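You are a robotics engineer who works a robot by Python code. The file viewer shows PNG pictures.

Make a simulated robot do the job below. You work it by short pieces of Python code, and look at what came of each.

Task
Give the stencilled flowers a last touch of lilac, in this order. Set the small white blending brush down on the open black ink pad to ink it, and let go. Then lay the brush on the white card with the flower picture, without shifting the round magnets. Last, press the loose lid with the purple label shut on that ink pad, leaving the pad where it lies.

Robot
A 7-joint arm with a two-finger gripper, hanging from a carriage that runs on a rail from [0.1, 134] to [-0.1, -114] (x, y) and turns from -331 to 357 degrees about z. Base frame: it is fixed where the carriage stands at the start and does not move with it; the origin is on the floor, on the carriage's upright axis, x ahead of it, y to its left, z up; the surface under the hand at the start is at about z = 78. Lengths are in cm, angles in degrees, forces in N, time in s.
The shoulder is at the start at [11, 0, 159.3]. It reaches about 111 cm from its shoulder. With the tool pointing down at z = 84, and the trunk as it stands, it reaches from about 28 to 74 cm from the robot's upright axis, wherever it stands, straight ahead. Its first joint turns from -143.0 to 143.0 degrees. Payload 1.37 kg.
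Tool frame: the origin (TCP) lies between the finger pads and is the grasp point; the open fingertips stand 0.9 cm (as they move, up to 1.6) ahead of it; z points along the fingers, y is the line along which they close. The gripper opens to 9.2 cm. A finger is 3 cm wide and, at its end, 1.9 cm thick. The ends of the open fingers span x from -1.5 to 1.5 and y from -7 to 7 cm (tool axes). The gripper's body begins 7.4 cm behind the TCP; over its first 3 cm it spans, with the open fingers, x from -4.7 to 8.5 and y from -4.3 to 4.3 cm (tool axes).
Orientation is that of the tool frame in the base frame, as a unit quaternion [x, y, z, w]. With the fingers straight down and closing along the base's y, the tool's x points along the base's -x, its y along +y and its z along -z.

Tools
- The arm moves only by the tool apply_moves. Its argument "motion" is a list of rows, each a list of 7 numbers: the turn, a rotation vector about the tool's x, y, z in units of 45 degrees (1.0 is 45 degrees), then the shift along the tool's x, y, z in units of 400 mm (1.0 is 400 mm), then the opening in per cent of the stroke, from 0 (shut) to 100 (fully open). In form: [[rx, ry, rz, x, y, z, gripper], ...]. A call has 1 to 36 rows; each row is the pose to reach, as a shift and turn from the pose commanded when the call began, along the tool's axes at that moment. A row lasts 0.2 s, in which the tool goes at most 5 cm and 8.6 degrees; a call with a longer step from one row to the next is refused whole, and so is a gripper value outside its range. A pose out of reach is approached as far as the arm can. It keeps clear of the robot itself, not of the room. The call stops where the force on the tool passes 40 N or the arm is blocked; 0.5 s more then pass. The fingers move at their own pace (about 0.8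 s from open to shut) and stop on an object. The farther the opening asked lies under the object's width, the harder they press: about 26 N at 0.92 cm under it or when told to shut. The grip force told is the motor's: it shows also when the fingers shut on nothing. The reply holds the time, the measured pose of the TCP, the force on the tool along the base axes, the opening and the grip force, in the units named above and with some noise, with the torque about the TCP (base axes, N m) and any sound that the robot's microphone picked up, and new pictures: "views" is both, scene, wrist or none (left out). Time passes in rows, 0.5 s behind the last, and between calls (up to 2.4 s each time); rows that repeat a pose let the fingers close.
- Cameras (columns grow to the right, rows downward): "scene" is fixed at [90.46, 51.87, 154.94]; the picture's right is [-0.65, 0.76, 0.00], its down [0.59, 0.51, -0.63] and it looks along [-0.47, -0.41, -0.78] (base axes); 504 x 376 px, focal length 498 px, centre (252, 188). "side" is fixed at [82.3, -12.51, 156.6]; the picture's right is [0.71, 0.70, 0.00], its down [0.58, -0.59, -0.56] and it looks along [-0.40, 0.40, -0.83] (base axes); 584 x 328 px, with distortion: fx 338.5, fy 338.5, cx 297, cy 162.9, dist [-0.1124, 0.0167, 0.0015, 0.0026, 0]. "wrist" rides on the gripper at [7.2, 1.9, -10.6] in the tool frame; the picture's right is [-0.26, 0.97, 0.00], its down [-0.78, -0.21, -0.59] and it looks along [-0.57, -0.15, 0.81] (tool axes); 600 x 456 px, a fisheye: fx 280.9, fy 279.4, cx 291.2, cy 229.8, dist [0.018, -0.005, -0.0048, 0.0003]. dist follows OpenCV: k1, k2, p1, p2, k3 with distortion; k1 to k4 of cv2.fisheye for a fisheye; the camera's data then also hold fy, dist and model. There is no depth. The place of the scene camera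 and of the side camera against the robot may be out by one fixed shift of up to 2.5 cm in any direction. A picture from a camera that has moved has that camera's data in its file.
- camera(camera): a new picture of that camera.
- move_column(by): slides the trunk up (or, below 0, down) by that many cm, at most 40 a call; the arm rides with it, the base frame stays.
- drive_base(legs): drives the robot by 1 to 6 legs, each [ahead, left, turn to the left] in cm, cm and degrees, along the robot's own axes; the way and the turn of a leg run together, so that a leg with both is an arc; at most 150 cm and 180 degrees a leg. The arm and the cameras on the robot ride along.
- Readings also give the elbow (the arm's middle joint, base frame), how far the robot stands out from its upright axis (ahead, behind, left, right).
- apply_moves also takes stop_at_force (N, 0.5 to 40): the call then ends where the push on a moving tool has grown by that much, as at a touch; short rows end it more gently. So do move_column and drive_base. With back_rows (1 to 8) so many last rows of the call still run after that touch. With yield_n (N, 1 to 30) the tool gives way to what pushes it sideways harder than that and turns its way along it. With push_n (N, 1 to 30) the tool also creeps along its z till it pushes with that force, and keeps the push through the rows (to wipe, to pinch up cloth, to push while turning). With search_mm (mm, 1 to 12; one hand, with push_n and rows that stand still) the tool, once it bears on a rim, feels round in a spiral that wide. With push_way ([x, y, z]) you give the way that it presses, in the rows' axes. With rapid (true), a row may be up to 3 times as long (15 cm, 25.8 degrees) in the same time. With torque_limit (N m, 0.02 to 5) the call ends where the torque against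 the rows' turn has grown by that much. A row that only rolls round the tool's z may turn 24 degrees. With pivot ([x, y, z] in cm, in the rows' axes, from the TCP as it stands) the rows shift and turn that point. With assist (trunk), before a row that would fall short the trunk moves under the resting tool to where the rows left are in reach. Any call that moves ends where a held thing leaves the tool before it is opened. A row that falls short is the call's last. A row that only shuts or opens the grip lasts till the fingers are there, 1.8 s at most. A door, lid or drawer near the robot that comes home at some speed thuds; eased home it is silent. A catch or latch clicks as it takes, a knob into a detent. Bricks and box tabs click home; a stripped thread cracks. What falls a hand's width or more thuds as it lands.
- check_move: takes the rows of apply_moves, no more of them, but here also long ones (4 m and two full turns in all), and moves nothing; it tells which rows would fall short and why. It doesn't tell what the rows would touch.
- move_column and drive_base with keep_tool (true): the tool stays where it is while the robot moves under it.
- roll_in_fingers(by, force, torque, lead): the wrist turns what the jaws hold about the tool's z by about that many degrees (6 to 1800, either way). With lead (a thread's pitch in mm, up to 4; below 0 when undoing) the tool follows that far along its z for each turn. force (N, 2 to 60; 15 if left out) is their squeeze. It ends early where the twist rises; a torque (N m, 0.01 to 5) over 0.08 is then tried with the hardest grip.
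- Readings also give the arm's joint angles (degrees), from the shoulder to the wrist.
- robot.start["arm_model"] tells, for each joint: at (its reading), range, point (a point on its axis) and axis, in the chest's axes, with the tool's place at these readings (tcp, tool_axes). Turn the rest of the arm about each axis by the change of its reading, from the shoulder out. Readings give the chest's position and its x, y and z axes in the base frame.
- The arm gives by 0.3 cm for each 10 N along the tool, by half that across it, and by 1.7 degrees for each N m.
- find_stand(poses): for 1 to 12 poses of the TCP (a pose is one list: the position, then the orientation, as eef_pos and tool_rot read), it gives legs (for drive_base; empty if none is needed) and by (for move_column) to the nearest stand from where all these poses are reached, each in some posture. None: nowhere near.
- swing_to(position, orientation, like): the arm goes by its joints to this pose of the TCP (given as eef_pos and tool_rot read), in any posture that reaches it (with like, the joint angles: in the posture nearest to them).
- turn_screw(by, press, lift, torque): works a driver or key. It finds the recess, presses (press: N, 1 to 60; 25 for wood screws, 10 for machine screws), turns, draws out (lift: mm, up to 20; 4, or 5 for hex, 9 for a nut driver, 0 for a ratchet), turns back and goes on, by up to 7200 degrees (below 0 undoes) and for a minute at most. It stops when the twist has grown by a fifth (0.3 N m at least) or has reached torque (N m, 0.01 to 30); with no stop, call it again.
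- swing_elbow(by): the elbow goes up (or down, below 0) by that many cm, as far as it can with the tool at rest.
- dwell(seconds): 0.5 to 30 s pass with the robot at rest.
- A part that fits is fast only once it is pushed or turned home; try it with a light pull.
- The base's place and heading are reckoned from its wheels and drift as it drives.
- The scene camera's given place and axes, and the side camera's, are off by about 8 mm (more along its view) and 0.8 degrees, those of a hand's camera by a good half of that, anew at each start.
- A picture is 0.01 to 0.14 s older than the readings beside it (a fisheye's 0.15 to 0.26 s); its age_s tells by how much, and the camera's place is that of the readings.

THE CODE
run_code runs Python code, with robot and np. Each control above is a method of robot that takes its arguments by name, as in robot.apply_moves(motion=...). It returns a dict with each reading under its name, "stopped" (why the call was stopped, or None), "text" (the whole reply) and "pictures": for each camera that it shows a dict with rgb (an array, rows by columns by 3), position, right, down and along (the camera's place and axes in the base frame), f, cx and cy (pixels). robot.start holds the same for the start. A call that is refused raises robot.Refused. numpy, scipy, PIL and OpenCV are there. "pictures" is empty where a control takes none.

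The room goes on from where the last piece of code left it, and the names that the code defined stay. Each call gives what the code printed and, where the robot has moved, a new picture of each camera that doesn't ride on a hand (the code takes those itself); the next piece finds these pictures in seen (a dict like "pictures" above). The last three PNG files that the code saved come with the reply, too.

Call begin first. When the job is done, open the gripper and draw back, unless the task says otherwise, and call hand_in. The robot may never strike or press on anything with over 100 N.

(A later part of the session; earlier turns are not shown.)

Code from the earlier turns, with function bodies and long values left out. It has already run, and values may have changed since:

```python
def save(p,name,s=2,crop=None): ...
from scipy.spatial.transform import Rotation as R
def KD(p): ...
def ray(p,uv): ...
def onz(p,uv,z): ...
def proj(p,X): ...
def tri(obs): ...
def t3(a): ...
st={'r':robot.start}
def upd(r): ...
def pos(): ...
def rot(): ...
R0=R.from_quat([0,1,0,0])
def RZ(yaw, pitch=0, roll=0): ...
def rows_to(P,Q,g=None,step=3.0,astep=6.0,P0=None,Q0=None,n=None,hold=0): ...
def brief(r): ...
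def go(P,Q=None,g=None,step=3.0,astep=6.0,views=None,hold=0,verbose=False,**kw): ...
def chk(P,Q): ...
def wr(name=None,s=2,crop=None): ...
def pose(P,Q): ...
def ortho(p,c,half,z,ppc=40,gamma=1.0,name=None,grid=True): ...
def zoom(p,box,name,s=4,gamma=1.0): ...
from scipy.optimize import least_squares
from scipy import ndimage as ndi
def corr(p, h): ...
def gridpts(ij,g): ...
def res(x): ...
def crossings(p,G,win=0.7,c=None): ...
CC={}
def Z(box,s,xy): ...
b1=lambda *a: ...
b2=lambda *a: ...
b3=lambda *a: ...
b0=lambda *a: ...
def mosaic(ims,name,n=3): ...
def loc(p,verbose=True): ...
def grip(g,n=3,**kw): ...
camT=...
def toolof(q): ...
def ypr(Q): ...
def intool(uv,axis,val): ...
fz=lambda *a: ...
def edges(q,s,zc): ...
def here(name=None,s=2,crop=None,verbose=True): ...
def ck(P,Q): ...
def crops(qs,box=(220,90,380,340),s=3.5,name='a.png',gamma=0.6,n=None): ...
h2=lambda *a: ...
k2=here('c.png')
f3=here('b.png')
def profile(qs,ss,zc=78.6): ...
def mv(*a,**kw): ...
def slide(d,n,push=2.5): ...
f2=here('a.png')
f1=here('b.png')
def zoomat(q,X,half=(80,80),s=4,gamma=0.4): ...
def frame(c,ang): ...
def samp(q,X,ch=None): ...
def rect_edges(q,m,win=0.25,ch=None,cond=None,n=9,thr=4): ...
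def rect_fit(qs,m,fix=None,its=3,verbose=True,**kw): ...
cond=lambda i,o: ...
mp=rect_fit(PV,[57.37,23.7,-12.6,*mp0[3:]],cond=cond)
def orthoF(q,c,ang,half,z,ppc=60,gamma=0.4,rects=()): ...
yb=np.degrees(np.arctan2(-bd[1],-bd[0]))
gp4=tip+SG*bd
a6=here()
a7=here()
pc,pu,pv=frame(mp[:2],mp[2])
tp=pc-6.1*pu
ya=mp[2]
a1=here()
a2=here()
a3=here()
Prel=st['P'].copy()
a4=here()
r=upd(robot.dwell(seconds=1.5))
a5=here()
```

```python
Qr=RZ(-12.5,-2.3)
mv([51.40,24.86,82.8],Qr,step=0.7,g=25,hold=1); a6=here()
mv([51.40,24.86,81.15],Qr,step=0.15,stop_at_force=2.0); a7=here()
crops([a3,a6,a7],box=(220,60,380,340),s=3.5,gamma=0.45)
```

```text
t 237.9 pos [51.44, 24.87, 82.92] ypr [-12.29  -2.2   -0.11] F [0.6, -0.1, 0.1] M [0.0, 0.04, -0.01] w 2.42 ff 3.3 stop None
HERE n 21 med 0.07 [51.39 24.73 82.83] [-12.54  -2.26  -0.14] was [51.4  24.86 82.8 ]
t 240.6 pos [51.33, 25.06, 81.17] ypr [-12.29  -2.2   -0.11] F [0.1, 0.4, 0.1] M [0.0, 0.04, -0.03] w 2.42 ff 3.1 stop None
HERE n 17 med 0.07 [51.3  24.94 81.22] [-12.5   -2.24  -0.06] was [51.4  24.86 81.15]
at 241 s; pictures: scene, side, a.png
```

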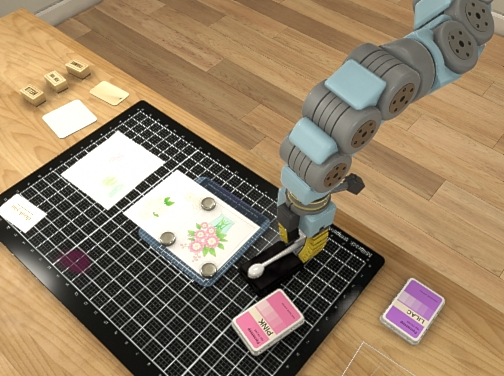

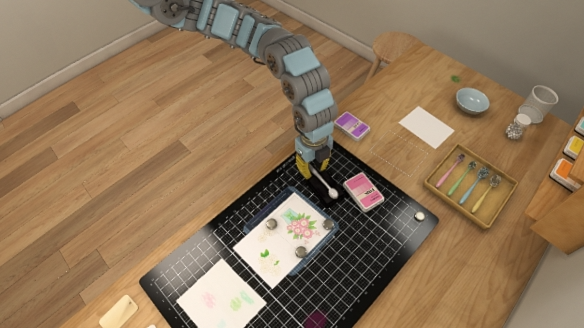

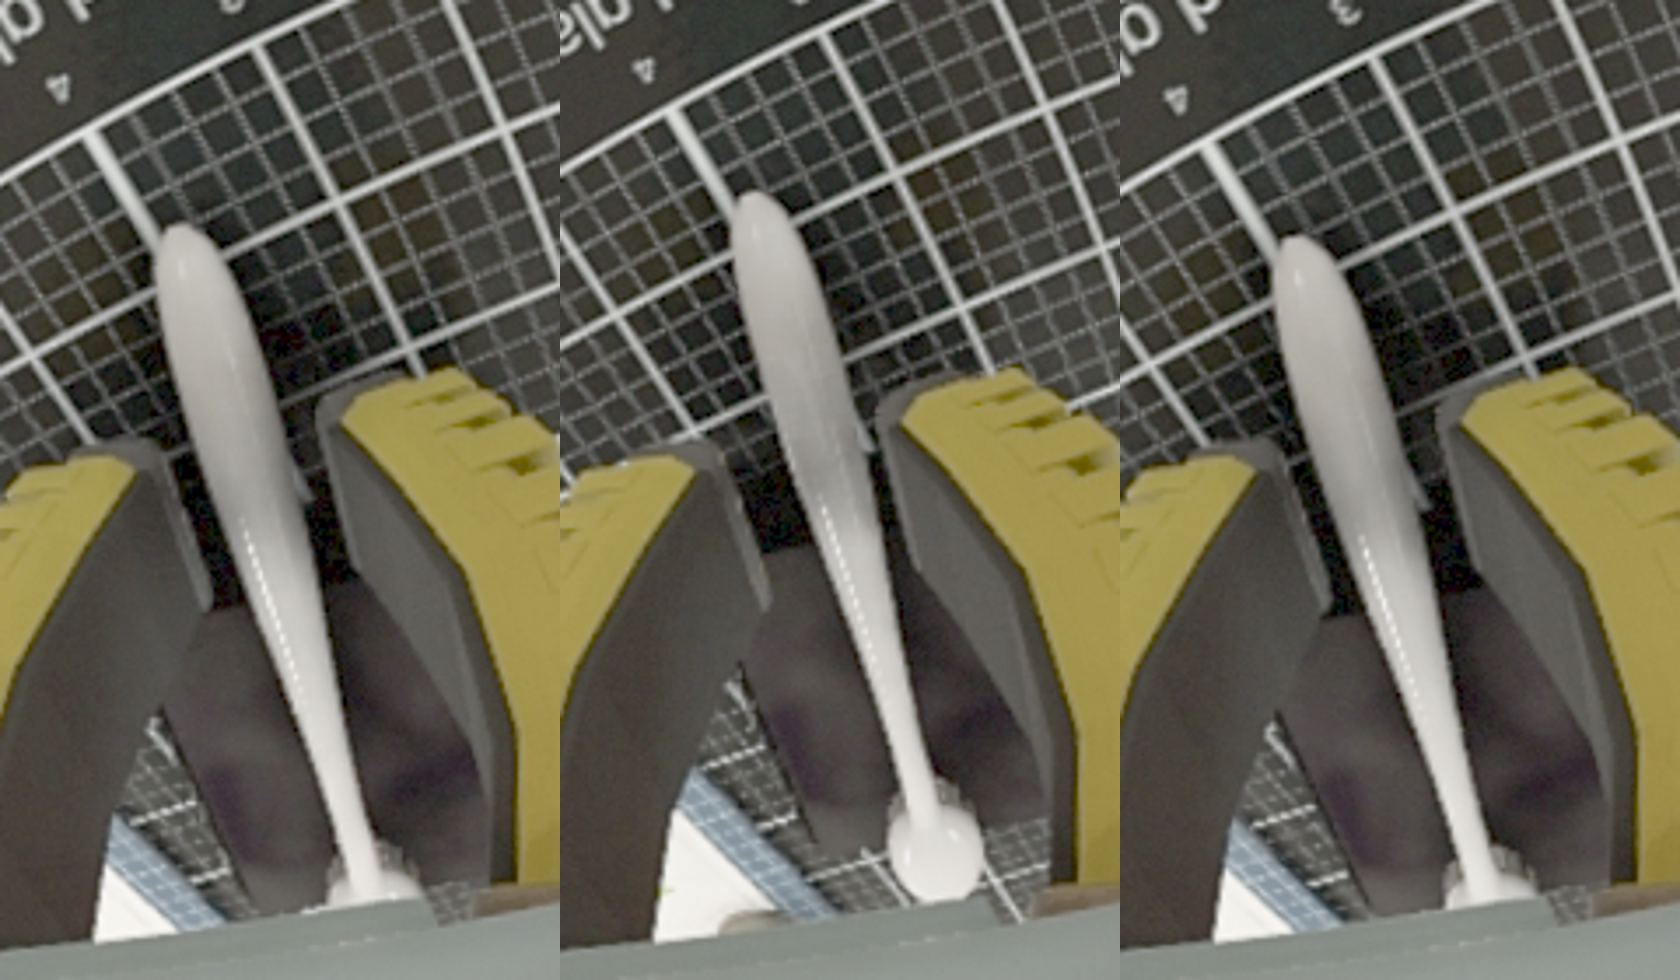

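```python
mv([51.22,24.92,81.02],Qr,step=0.05,g=19,stop_at_force=2.0); a8=here()
r=upd(robot.apply_moves(motion=[[0,0,0,0,0,0,g] for g in (13.,9.,5.,5.,5.)]));brief(r);st['g']=5
if r['stopped']: grip(5,4)
a9=here()
mv(st['P']+[0,0,0.8],step=0.2,hold=4); a10=here()
crops([a8,a9,a10],box=(220,90,380,340),s=3.5,gamma=0.45)
```

```text
t 242.0 pos [51.19, 24.98, 80.99] ypr [-12.29  -2.09  -0.12] F [0.1, -0.2, 0.0] M [0.02, -0.02, -0.01] w 1.9 ff 2.8 stop None
HERE n 17 med 0.04 [51.36 24.96 80.99] [-12.51  -2.29  -0.08] was [51.22 24.92 81.02]
t 244.2 pos [51.19, 24.99, 80.99] ypr [-12.29  -2.09  -0.12] F [0.4, 0.9, 0.2] M [0.01, -0.01, 0.0] w 0.91 ff 10.6 stop None
HERE n 15 med 0.05 [51.35 24.96 80.97] [-12.5   -2.32  -0.09] was [51.36 24.96 80.99]
t 245.9 pos [51.32, 25.03, 81.8] ypr [-12.29  -2.09  -0.12] F [0.1, -0.4, -0.2] M [0.01, 0.01, -0.01] w 0.87 ff 10.6 stop None
HERE n 18 med 0.05 [51.31 24.97 81.71] [-12.5  -2.3  -0.1] was [51.35 24.96 81.77]
at 246 s; pictures: scene, side, a.png
```

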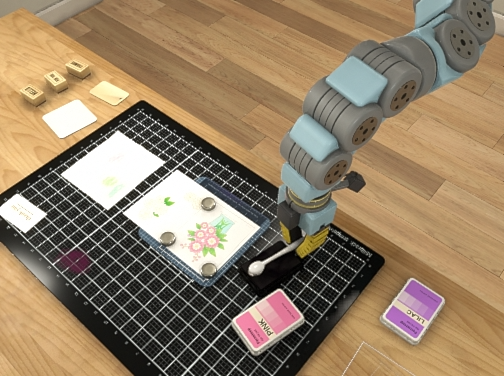

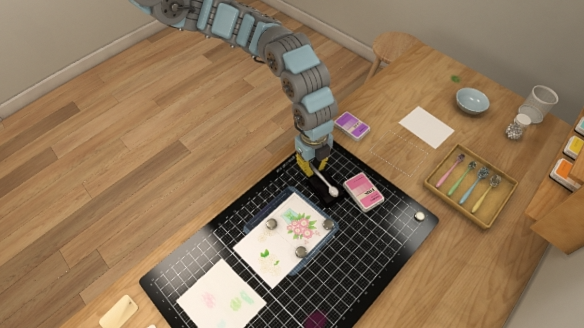

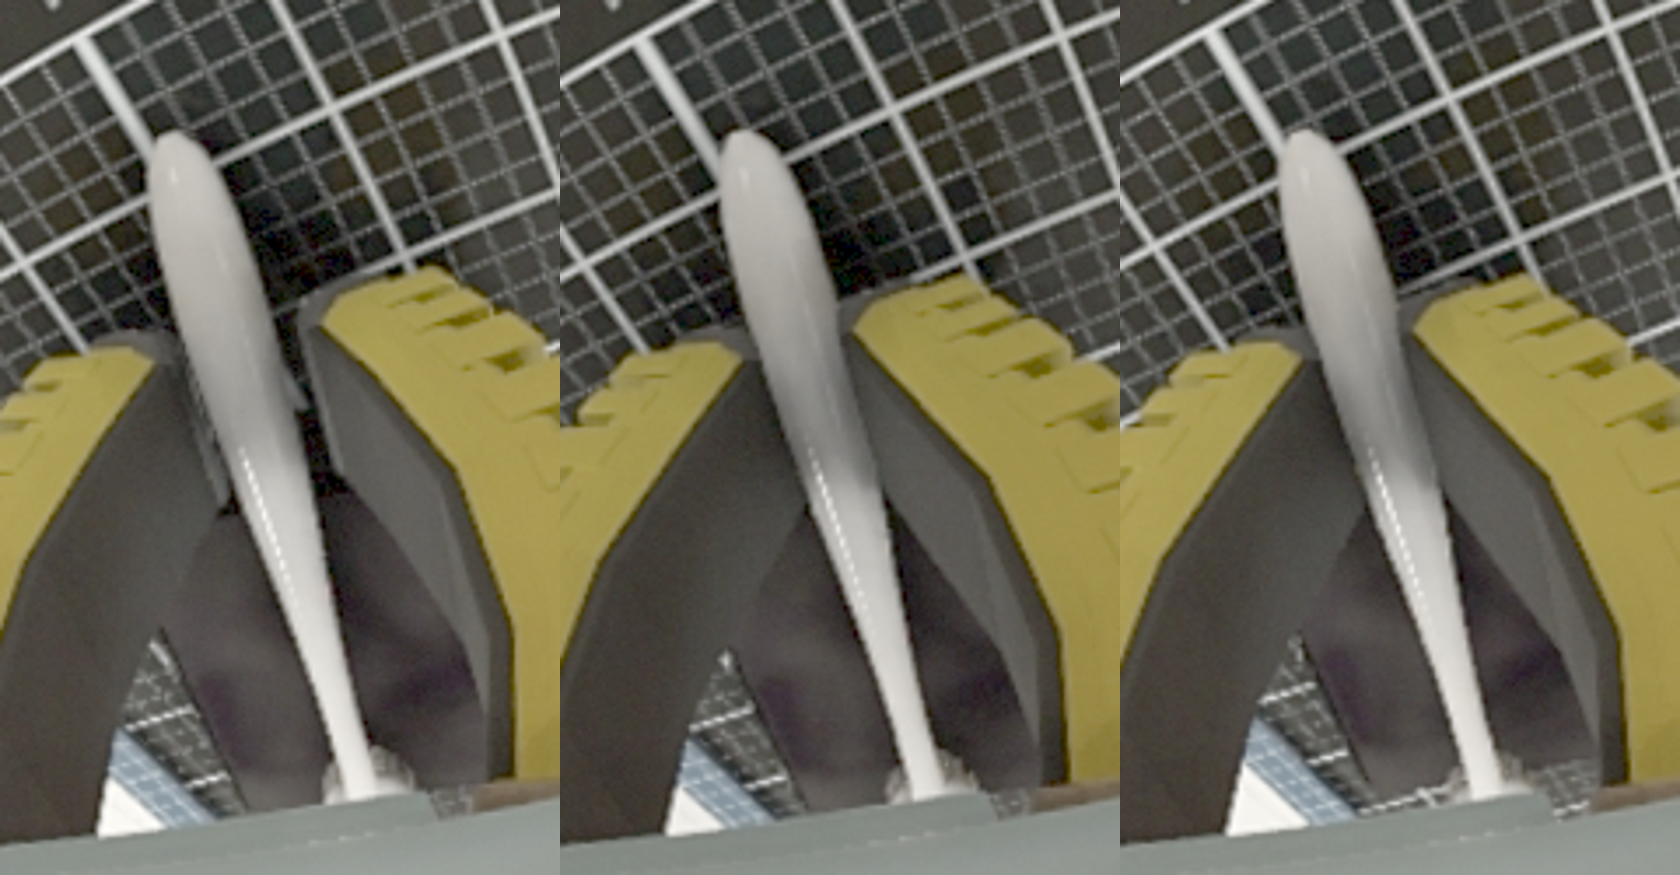

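```python
mv([51.3,24.97,85],Qr,step=0.6)
ck([59.9,2.95,85],RZ(90,3))
mv([55.5,14,85],RZ(38,0),step=1.2,astep=4)
mv([59.9,2.95,85],RZ(90,3),step=1.2,astep=4,hold=1)
b1_=here()
mv([59.9,2.95,82],RZ(90,3),step=0.6,hold=1)
b2_=here('a.png')
```

```text
t 247.5 pos [51.36, 25.19, 85.16] ypr [-12.29  -2.09  -0.12] F [0.4, 0.2, 0.0] M [-0.01, 0.03, 0.01] w 0.87 ff 10.4 stop None
every row is in reach
t 250.6 pos [55.53, 14.09, 85.29] ypr [38.17 -0.4   0.1 ] F [0.1, 0.2, 0.4] M [-0.02, -0.04, 0.02] w 0.87 ff 10.5 stop None
t 253.8 pos [59.95, 3.05, 85.11] ypr [90.    2.75  0.  ] F [-0.1, 0.9, -0.6] M [-0.01, -0.01, -0.01] w 0.87 ff 10.3 stop None
HERE n 39 med 0.11 [60.06  2.97 84.94] [89.64  2.7   0.01] was [59.9   2.95 85.  ]
t 255.4 pos [59.79, 2.98, 81.97] ypr [90.48  3.16 -0.23] F [-0.3, -0.3, 0.4] M [0.0, 0.0, 0.02] w 0.87 ff 10.3 stop None
HERE n 45 med 0.1 [59.83  2.92 82.  ] [90.21  2.98 -0.15] was [59.9   2.95 82.  ]
at 255 s; pictures: scene, side, a.png
```

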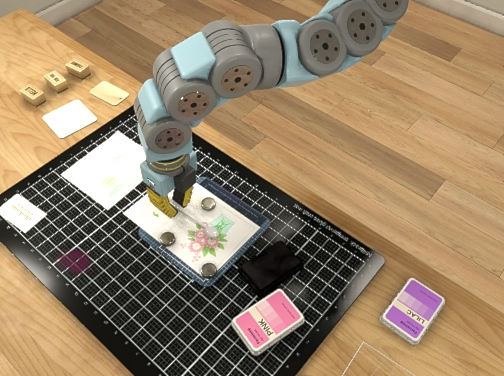

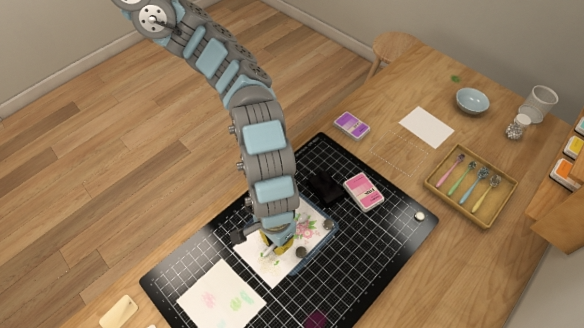

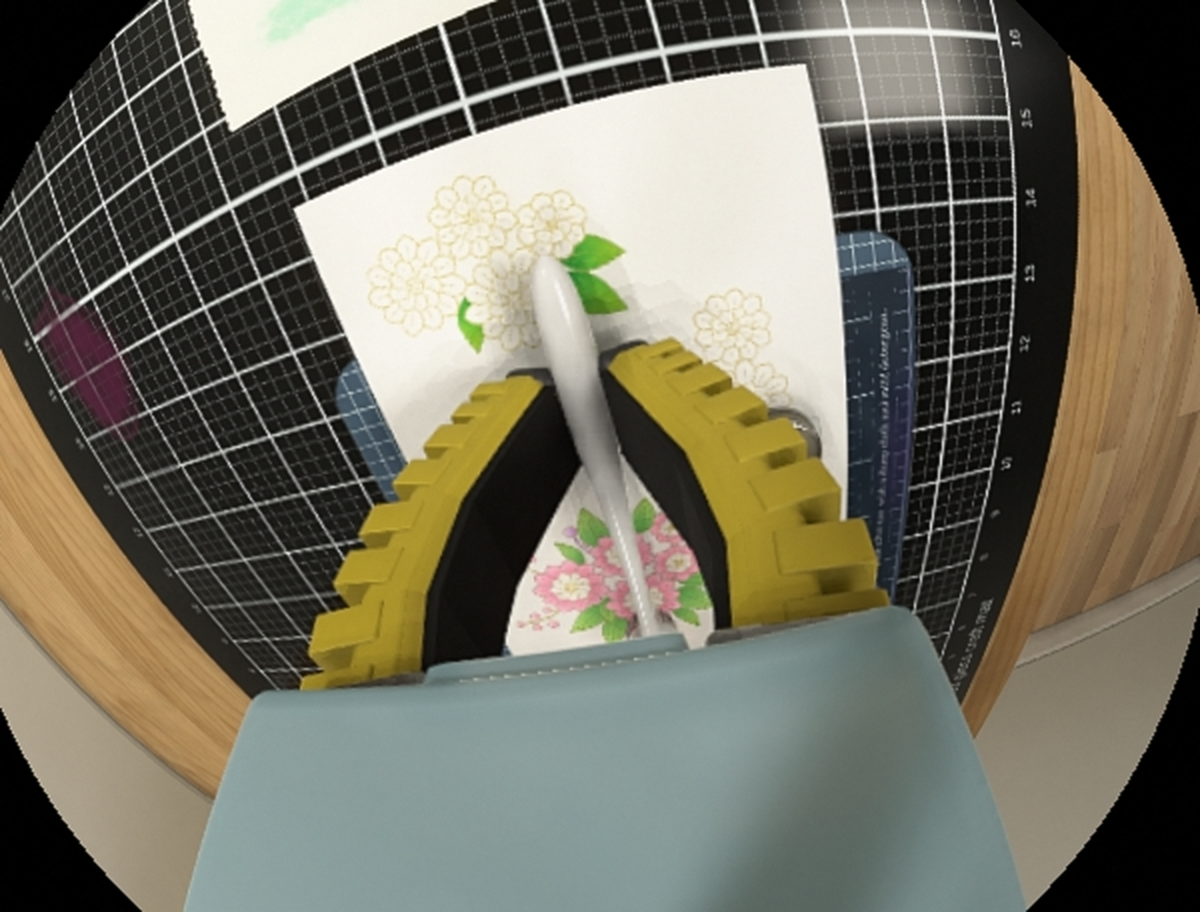

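```python
mv([59.88,2.93,80.76],RZ(90.1,3),step=0.1,stop_at_force=2.0)
b3_=here()
crops([b2_,b3_],box=(220,90,380,340),s=3.5,gamma=1)
```

```text
t 258.2 pos [59.82, 2.93, 80.86] ypr [90.49  3.16  0.26] F [-0.5, 0.1, -0.7] M [0.02, 0.01, 0.01] w 0.87 ff 10.4 stop None
HERE n 43 med 0.11 [59.87  2.9  80.89] [90.27  3.1   0.32] was [59.88  2.93 80.76]
at 258 s; pictures: scene, side, a.png
```

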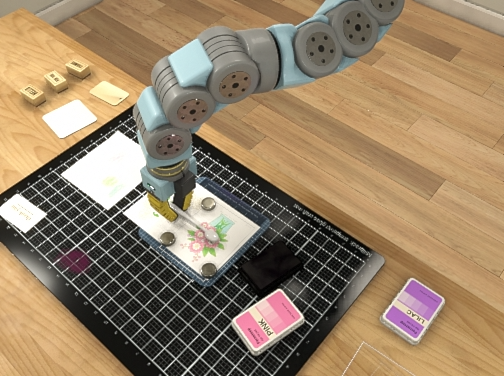

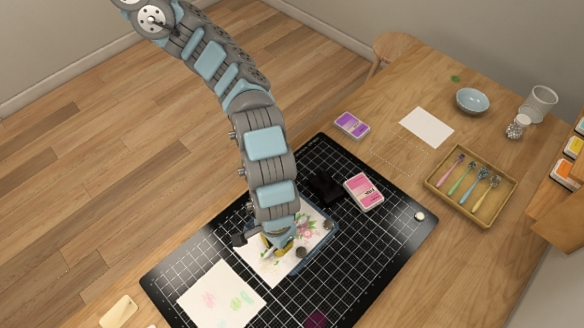

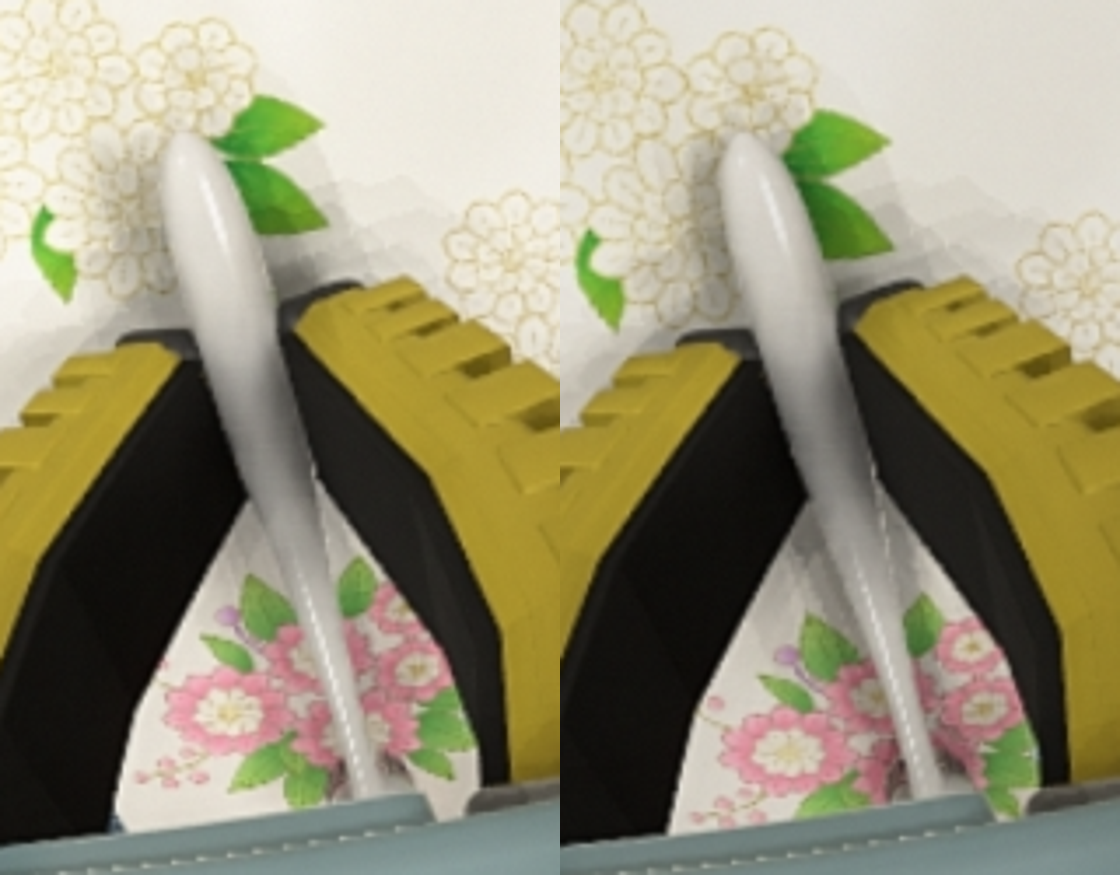

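```python
r=mv(st['P']+[0,0,-0.16],step=0.06,stop_at_force=2.0)
if r['stopped']: mv(st['P']+[0,0,0.2],step=0.1)
b4_=here()
r=upd(robot.apply_moves(motion=[[0,0,0,0,0,0,g] for g in (9.,13.,17.,21.,24.,24.)]));brief(r);st['g']=24
b5_=here()
P=st['P'].copy()
mv(P+[0,0,1.5],step=0.3)
mv(P+[0,0,5],step=1)
mv([59,8,89],RZ(60),g=100,hold=3); k3=here('b.png')
crops([b4_,b5_],box=(220,90,380,340),s=3.5,gamma=1)
mosaic([ortho(k,(59,7),(10,13),78.4,ppc=32) for k in (k2,k3)],'c.png',2)
```

```text
t 259.3 pos [59.9, 2.94, 80.68] ypr [90.49  3.16  0.26] F [-0.2, 0.2, 0.3] M [0.02, 0.0, 0.01] w 0.87 ff 10.5 stop None
HERE n 43 med 0.11 [59.9   2.89 80.65] [90.27  3.11  0.31] was [59.87  2.9  80.73]
t 261.6 pos [59.9, 2.94, 80.68] ypr [90.49  3.16  0.26] F [0.4, -0.5, 1.0] M [0.05, 0.01, 0.01] w 2.33 ff 3.2 stop None
HERE n 32 med 0.12 [59.89  2.89 80.63] [90.24  3.12  0.26] was [59.9   2.89 80.65]
t 263.2 pos [59.72, 3.01, 82.25] ypr [90.57  3.16  0.26] F [0.5, 0.1, -0.3] M [0.01, -0.01, -0.02] w 2.33 ff 2.9 stop None
t 264.4 pos [59.72, 2.96, 85.78] ypr [90.49  3.24  0.18] F [0.4, 0.2, -0.3] M [0.01, 0.02, 0.02] w 2.33 ff 2.7 stop None
t 266.3 pos [58.91, 8.14, 89.07] ypr [60.51 -0.21  0.14] F [0.4, -0.3, -0.7] M [0.02, -0.01, -0.02] w 9.21 ff 0.0 stop None
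HERE n 68 med 0.11 [58.94  8.01 89.01] [60.23 -0.23  0.04] was [59.  8. 89.]
at 266 s; pictures: scene, side, b.png, a.png, c.png
```

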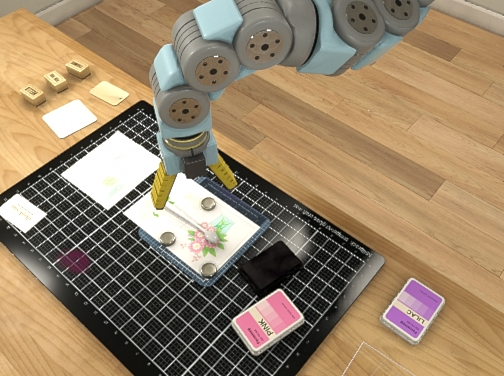

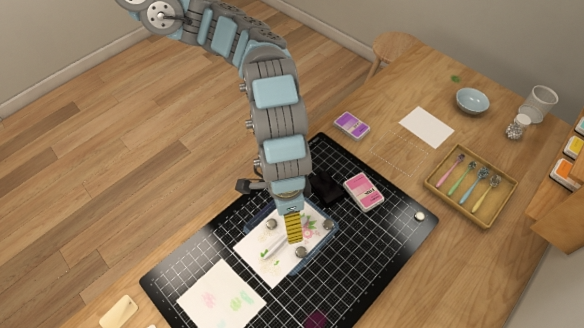

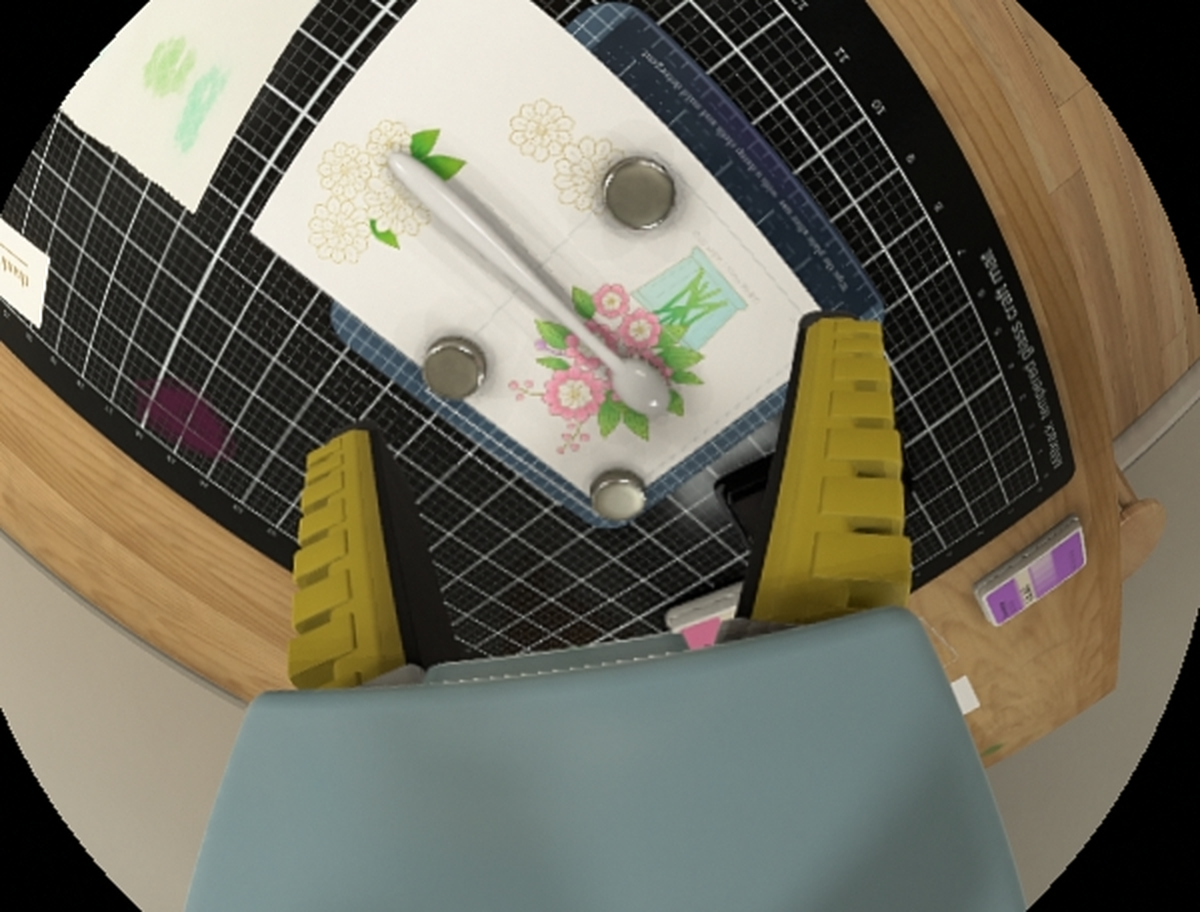

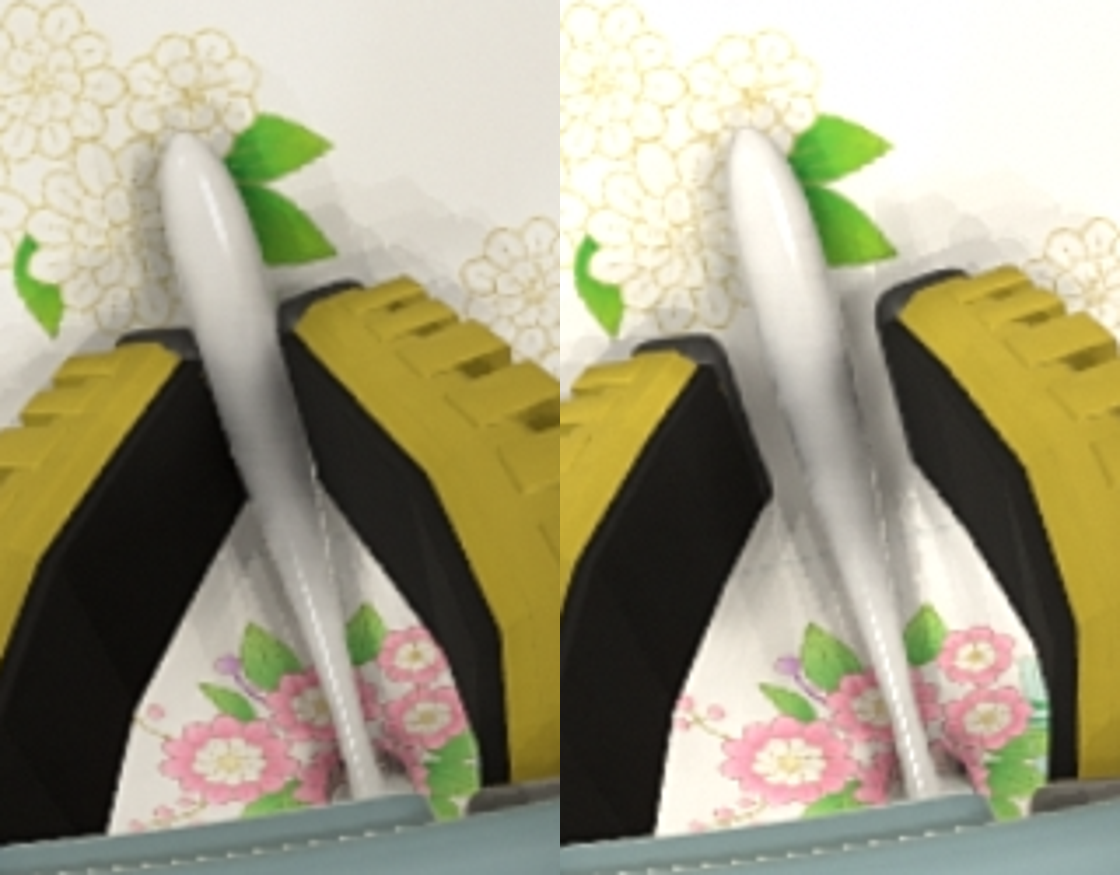

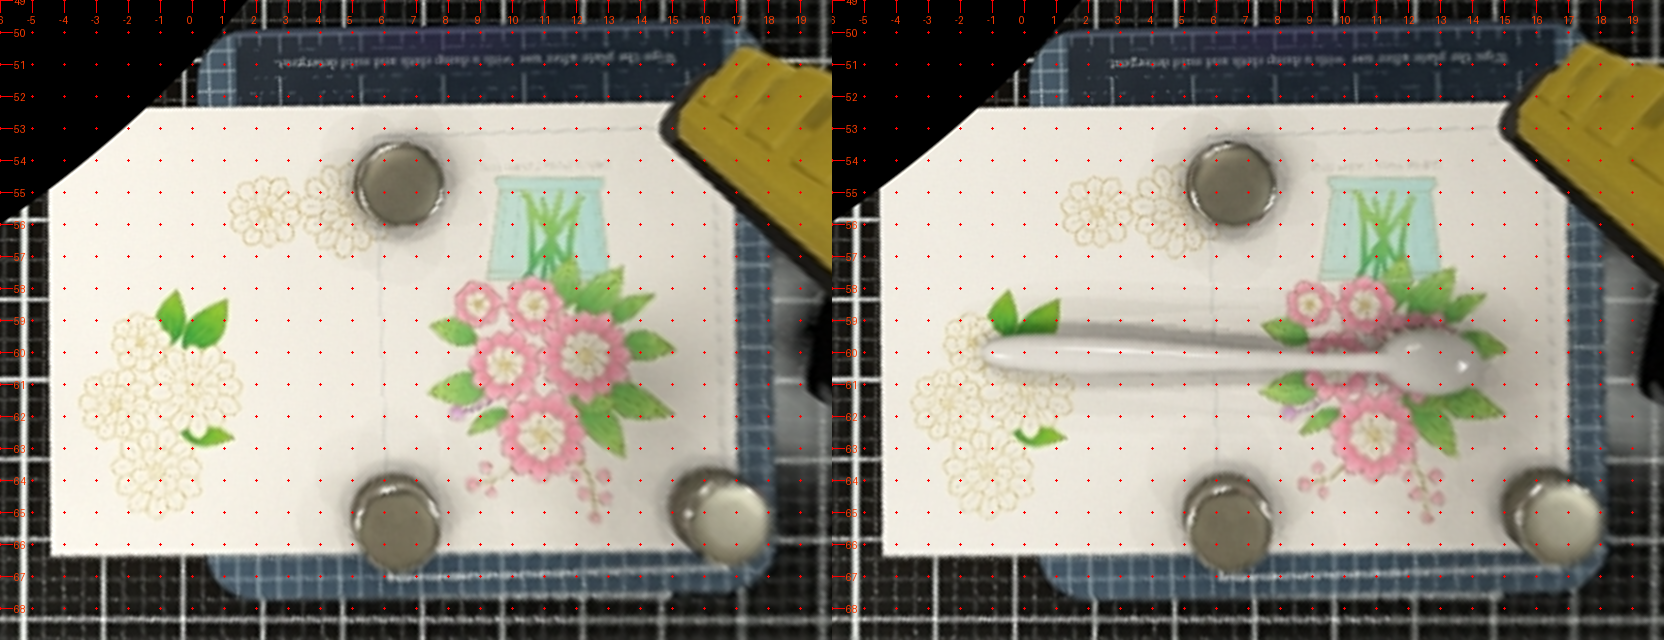

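```python
PV2=[]
mv([58,25,86.5],RZ(60),hold=2); PV2.append(here())
mv([58,24,86],RZ(-13),astep=8,hold=2); PV2.append(here())
mpb=rect_fit(PV2,[*mp[:3],8.61,5.5,79.56],cond=cond,fix=[3,4,5])
LV=[]
for P,y in [([52,43,88],0),([47,44,86],-20),([50,41,88],55),([48,46,88],-80),([51,44,90],-40)]:
    mv(P,RZ(y),astep=8,hold=2); LV.append(here())
mosaic([zoomat(k,(48,46,79),(110,100),3,0.9)[0] for k in LV],'a.png',3)
```

```text
t 268.0 pos [58.03, 25.02, 86.52] ypr [59.9   0.26  0.02] F [-0.5, -0.1, 0.5] M [0.01, 0.0, 0.01] w 9.21 ff 0.1 stop None
HERE n 44 med 0.09 [58.09 24.97 86.42] [59.73  0.21  0.09] was [58.  25.  86.5]
t 270.5 pos [58.03, 24.07, 85.93] ypr [-12.63   0.22  -0.14] F [0.4, -0.1, -0.1] M [0.0, 0.0, 0.0] w 9.21 ff 0.0 stop None
HERE n 53 med 0.11 [58.01 24.04 86.03] [-12.58   0.07  -0.13] was [58. 24. 86.]
[57.357, 23.591, -12.612, 8.61, 5.5, 79.56] n [35, 29] mad 0.015
t 272.5 pos [51.88, 43.24, 88.01] ypr [-0.11 -0.11  0.  ] F [0.2, -0.1, 0.2] M [-0.02, 0.01, -0.01] w 9.21 ff 0.1 stop None
HERE n 13 med 0.08 [51.89 43.14 88.05] [-0.36 -0.29  0.01] was [52. 43. 88.]
t 273.6 pos [46.94, 44.05, 85.82] ypr [-19.81   0.07  -0.25] F [0.1, -0.8, 0.4] M [0.01, -0.02, 0.01] w 9.21 ff 0.1 stop None
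few crossings 9
cam-based [47.18 43.92 85.88] [-20.11  -0.    -0.11]
t 276.3 pos [50.06, 40.85, 87.98] ypr [55.03  0.05  0.15] F [0.3, -0.8, -0.6] M [-0.01, -0.01, 0.03] w 9.21 ff 0.0 stop None
HERE n 20 med 0.06 [50.13 40.8  87.91] [54.95  0.05  0.28] was [50. 41. 88.]
t 280.2 pos [47.85, 46.09, 88.01] ypr [-79.7   -0.25   0.06] F [-0.6, 0.5, -0.2] M [0.01, 0.0, 0.02] w 9.21 ff 0.1 stop None
few crossings 6
cam-based [47.92 45.97 88.02] [-80.    -0.4   -0.12]
t 282.0 pos [50.78, 44.17, 90.11] ypr [-39.73   0.04   0.11] F [-0.5, -0.2, 0.2] M [0.03, -0.04, 0.04] w 9.21 ff 0.0 stop None
HERE n 12 med 0.06 [51.08 44.14 90.08] [-39.86  -0.27   0.04] was [51. 44. 90.]
at 282 s; pictures: scene, side, a.png
```

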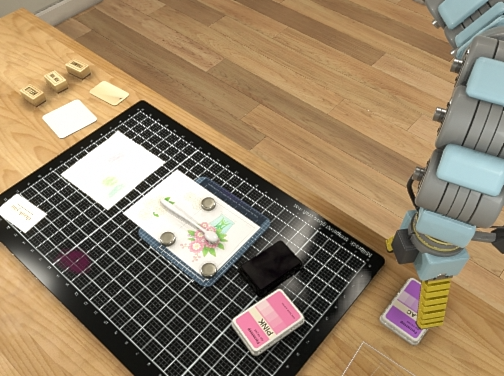

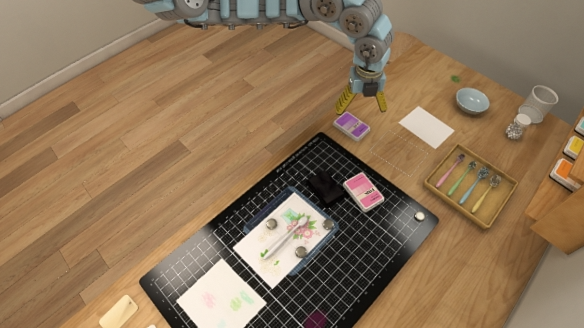

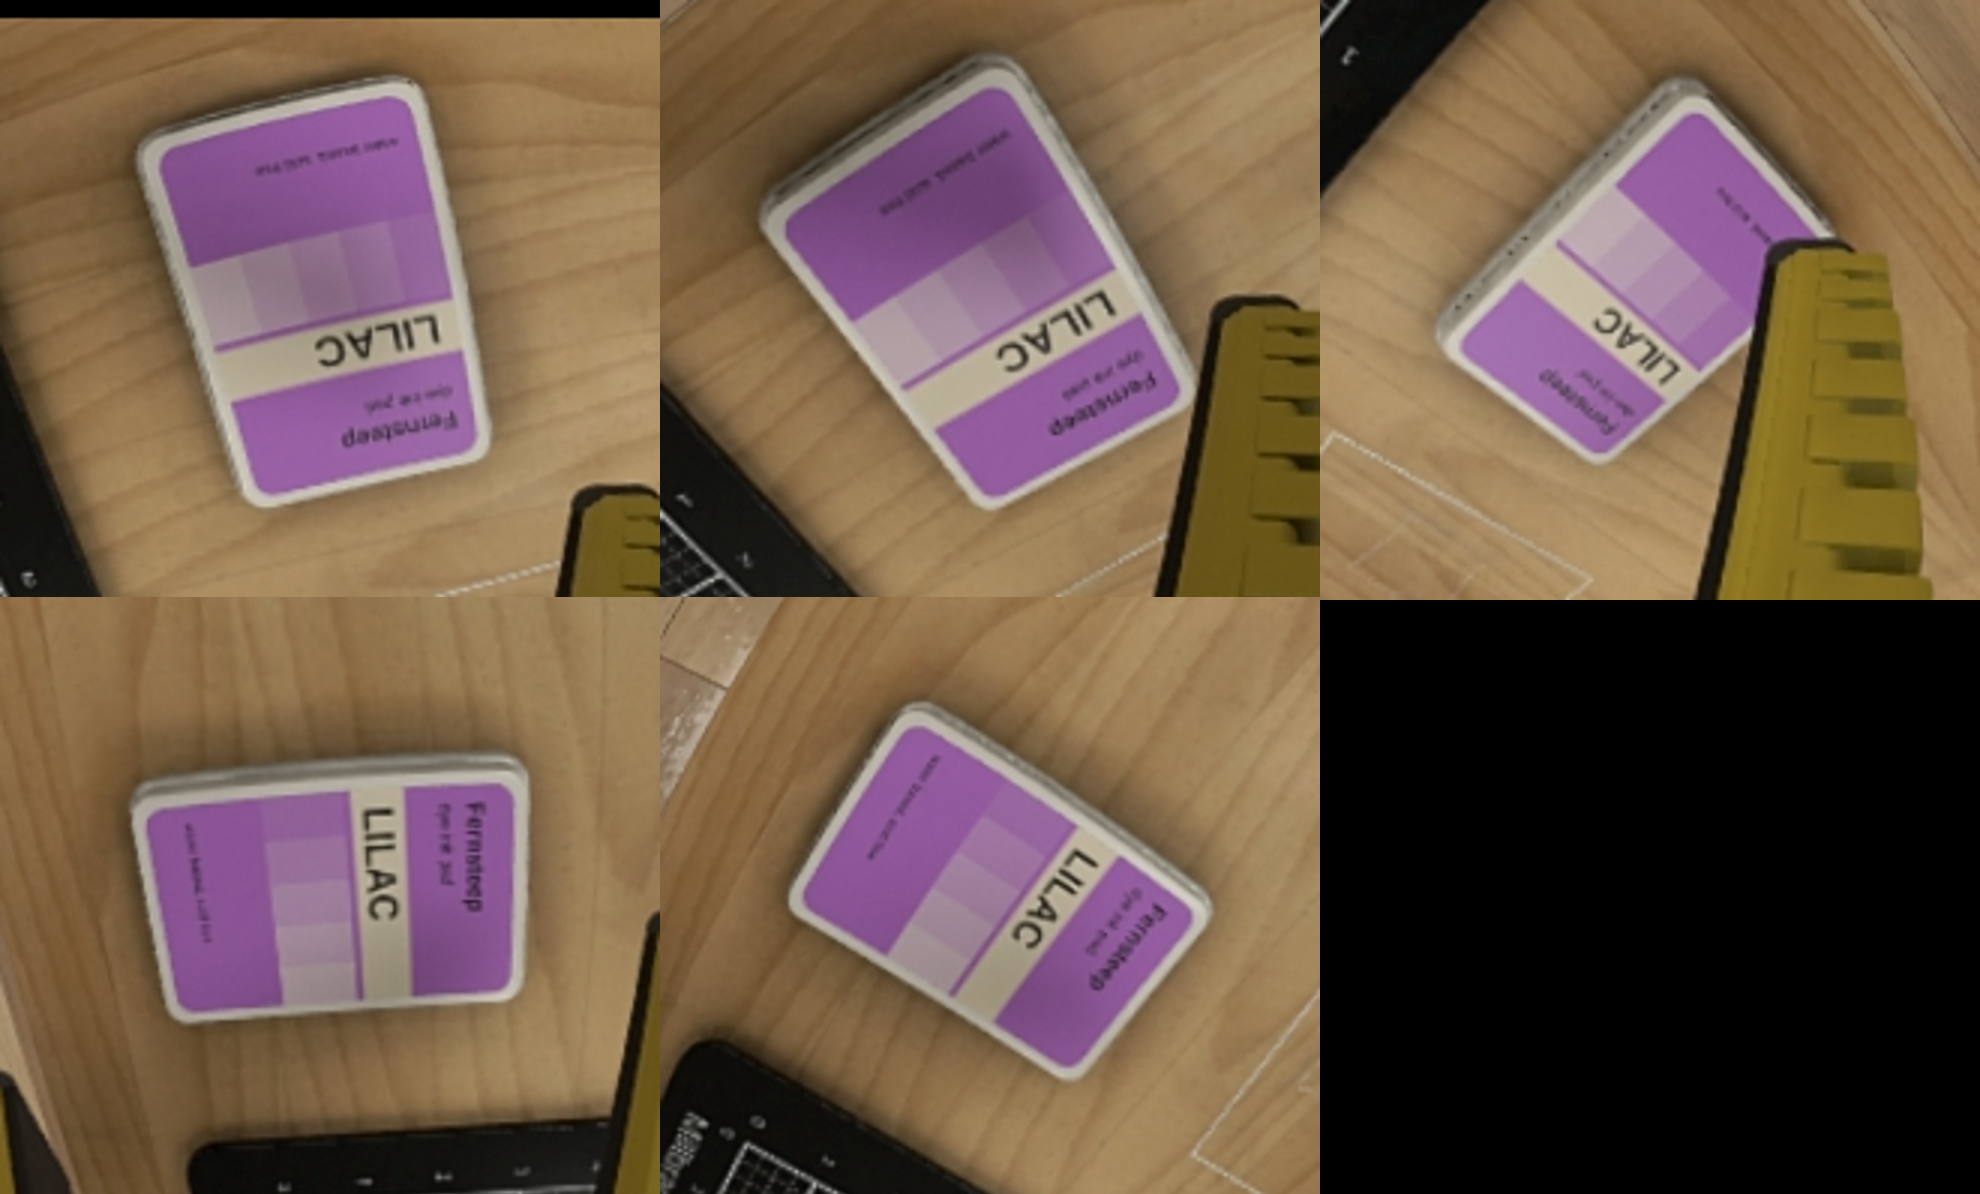

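```python
ng=lambda im: 255-im[...,1]
ml=rect_fit([LV[0],LV[2],LV[4],f3],[48.0,46.1,0,8.8,5.7,78.9],ch=ng,thr=40,win=0.3,its=5)
ml2=rect_fit(LV,ml,ch=ng,thr=40,win=0.25,its=3)
mk=rect_fit([CC[k] for k in ['c0','c1','c2','c3','c4']]+[f1,f2],[65.0,29.4,-15,8.8,5.7,79.8],ch=ng,thr=30,win=0.3,its=6)
mosaic([orthoF(k,ml[:2],ml[2],(6,4.5),ml[5],ppc=50,gamma=1,rects=[ml[3:5]]) for k in (LV[0],LV[2],LV[3])]+[orthoF(CC['c2'],mk[:2],mk[2],(6,4.5),mk[5],ppc=50,gamma=1,rects=[mk[3:5]])],'a.png',4)
mosaic([orthoF(k,ml[:2],ml[2],(6,4.5),77.6,ppc=50,gamma=1) for k in (LV[0],LV[1],LV[2],f3)],'b.png',4)
```

```text
[48.134, 45.933, -0.062, 8.935, 5.727, 78.656] n [32, 29, 32, 20] mad 0.009
[48.129, 45.924, -0.117, 8.931, 5.721, 78.658] n [32, 17, 29, 32, 32] mad 0.017
[64.947, 29.658, -14.065, 8.08, 5.716, 79.944] n [28, 26, 27, 28, 24, 28, 22] mad 0.011
at 282 s; pictures: a.png, b.png
```

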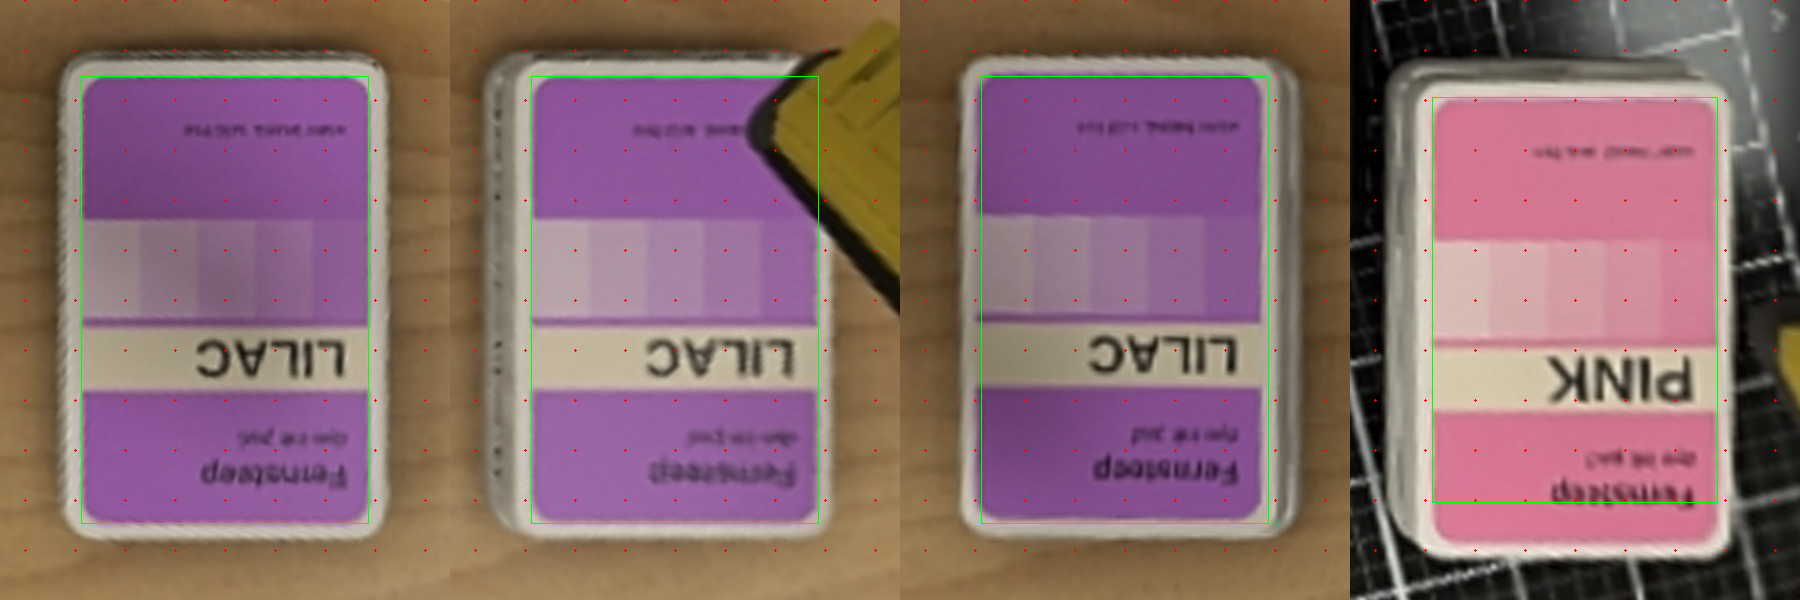

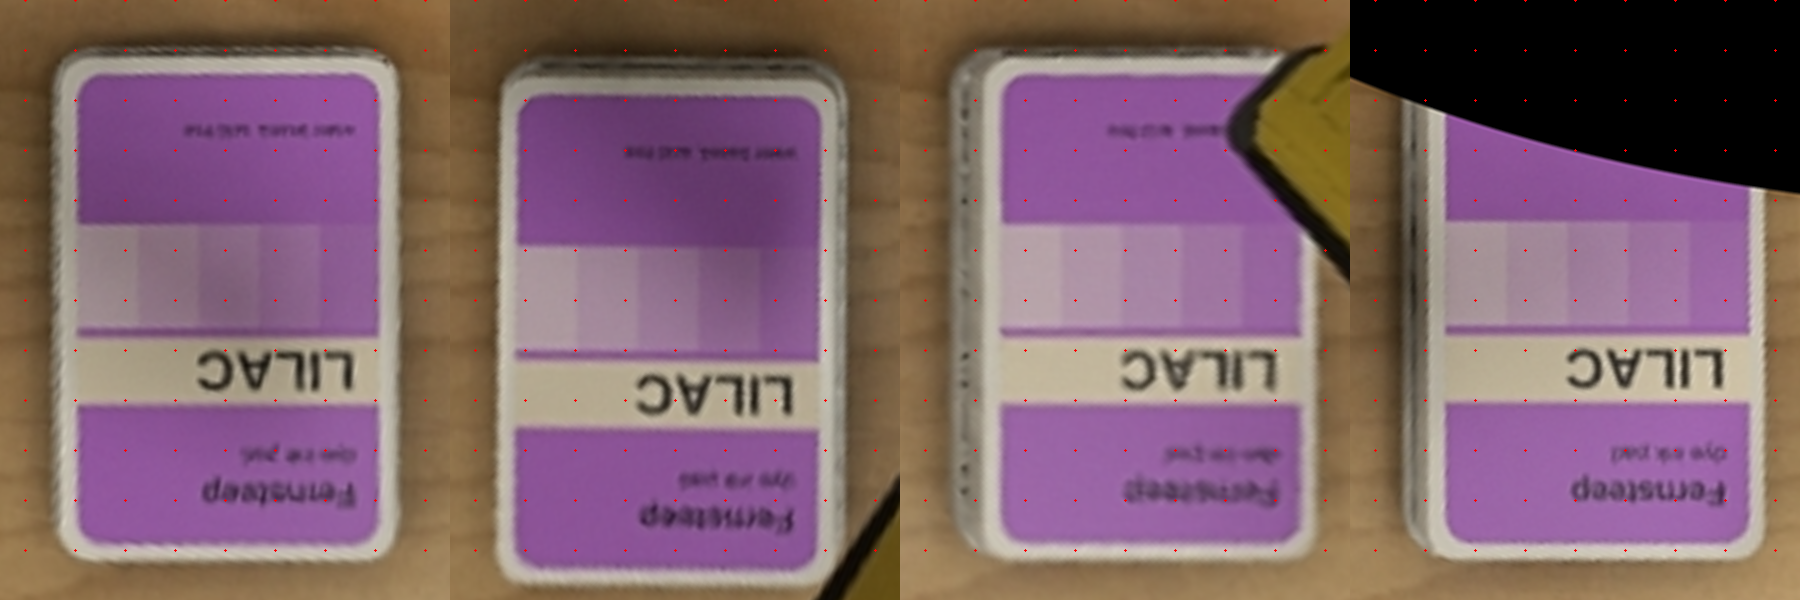

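```python
def label_pose(q,init,L=8.93,W=5.725,win=0.3,its=5,verbose=True):
    # init: (centre xyz, Rotation with columns u,v,up); fits the label's edges in 6 dof
    c,Rr=np.array(init[0],float),init[1]
    for it in range(its):
        M=Rr.as_matrix();u,v=M[:,0],M[:,1];t=np.arange(-win,win+.001,0.02);E=[]
        for k,(nrm,tan,h,l) in enumerate([(u,v,L/2,W/2),(-u,v,L/2,W/2),(v,u,W/2,L/2),(-v,u,W/2,L/2)]):
            for s in np.linspace(-l+0.7,l-0.7,15):
                ss=s+np.linspace(-.1,.1,3)
                X=c+nrm*(h+t[None,:,None])+tan*ss[:,None,None]
                pr=samp(q,X,ng).mean(0); pb=samp(q,X,lambda im:im[...,2]-im[...,1]).mean(0)
                g=-np.gradient(ndi.gaussian_filter1d(pr,1.0));i=g.argmax()
                if i<4 or i>len(t)-5: continue
                if pr[:i-2].mean()-pr[i:i+8].min()<25 or pb[:i-2].mean()<25: continue
                tt=t[i]+0.02*0.5*(g[i-1]-g[i+1])/(g[i-1]-2*g[i]+g[i+1])
                E.append((k,*proj(q,c+nrm*(h+tt)+tan*s)[0]))
        E=np.array(E);D=ray(q,E[:,1:]);o=q['position'];k=E[:,0].astype(int)
        def f(x):
            M=(Rr*R.from_rotvec(x[3:])).as_matrix();cc=c+x[:3];n=M[:,2]
            P=o+D*(((cc-o)@n)/(D@n))[:,None]-cc
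            nr=np.array([M[:,0],-M[:,0],M[:,1],-M[:,1]])[k]
            return ((P*nr).sum(1)-np.array([L,L,W,W])[k]/2)/0.015
        s=least_squares(f,np.zeros(6),loss='cauchy',x_scale='jac');mad=np.median(abs(f(s.x)))*0.015;c=c+s.x[:3];Rr=Rr*R.from_rotvec(s.x[3:])
    if verbose: print('label',c.round(3).tolist(),Rr.as_euler('ZYX',degrees=True),'n',np.bincount(k,minlength=4),'mad',mad.round(3))
    return c,Rr
def camtool(q):
    d=dict(camT);d['rgb']=q['rgb'];return d
L0=(np.array([ml[0],ml[1],ml[5]]),R.from_euler('z',ml[2],degrees=True))
for k in LV: label_pose(k,L0)
gl=np.array([48.13-0.7,45.93]);QL=RZ(-0.1)
mv([*gl,85],QL,astep=8,g=86,hold=2); here()
mv([*gl,81.5],QL,step=0.8,hold=1); l1=here('a.png')
def label_in_tool(q,init):
    P,Q=toolof(q); return Q.inv().apply(init[0]-P),Q.inv()*init[1]
lt=label_pose(camtool(l1),label_in_tool(l1,L0),verbose=False);print(lt[0],(R0*lt[1]).as_euler('ZYX',degrees=True))
```

```text
label [48.129, 45.931, 78.723] [-0.05  0.19  0.53] n [15 15 12  9] mad 0.003
label [48.329, 45.91, 78.699] [-0.51 -0.16  0.17] n [15 15 12  9] mad 0.003
label [48.129, 45.922, 78.647] [-0.11  0.15 -0.14] n [15 14  7  9] mad 0.006
label [48.061, 45.785, 78.627] [-0.16  0.03 -0.05] n [15 15 12  8] mad 0.009
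label [48.155, 45.919, 78.612] [-0.05  0.34  0.07] n [15 15 12  9] mad 0.005
t 283.6 pos [47.36, 45.83, 85.05] ypr [0.   0.   0.23] F [-0.5, -0.4, 0.1] M [0.01, -0.01, 0.01] w 7.91 ff 1.1 stop None
few crossings 2
cam-based [47.35 45.84 84.91] [-0.19 -0.06  0.22]
t 285.1 pos [47.17, 45.91, 81.58] ypr [0.   0.11 0.23] F [0.5, -1.1, -0.1] M [0.04, 0.02, -0.05] w 7.91 ff 1.1 stop None
few crossings 3
cam-based [47.18 45.81 81.48] [-0.24 -0.22  0.04]
[-0.87 -0.01  2.87] [ 0.19  0.1  -0.09]
at 285 s; pictures: scene, side, a.png
```

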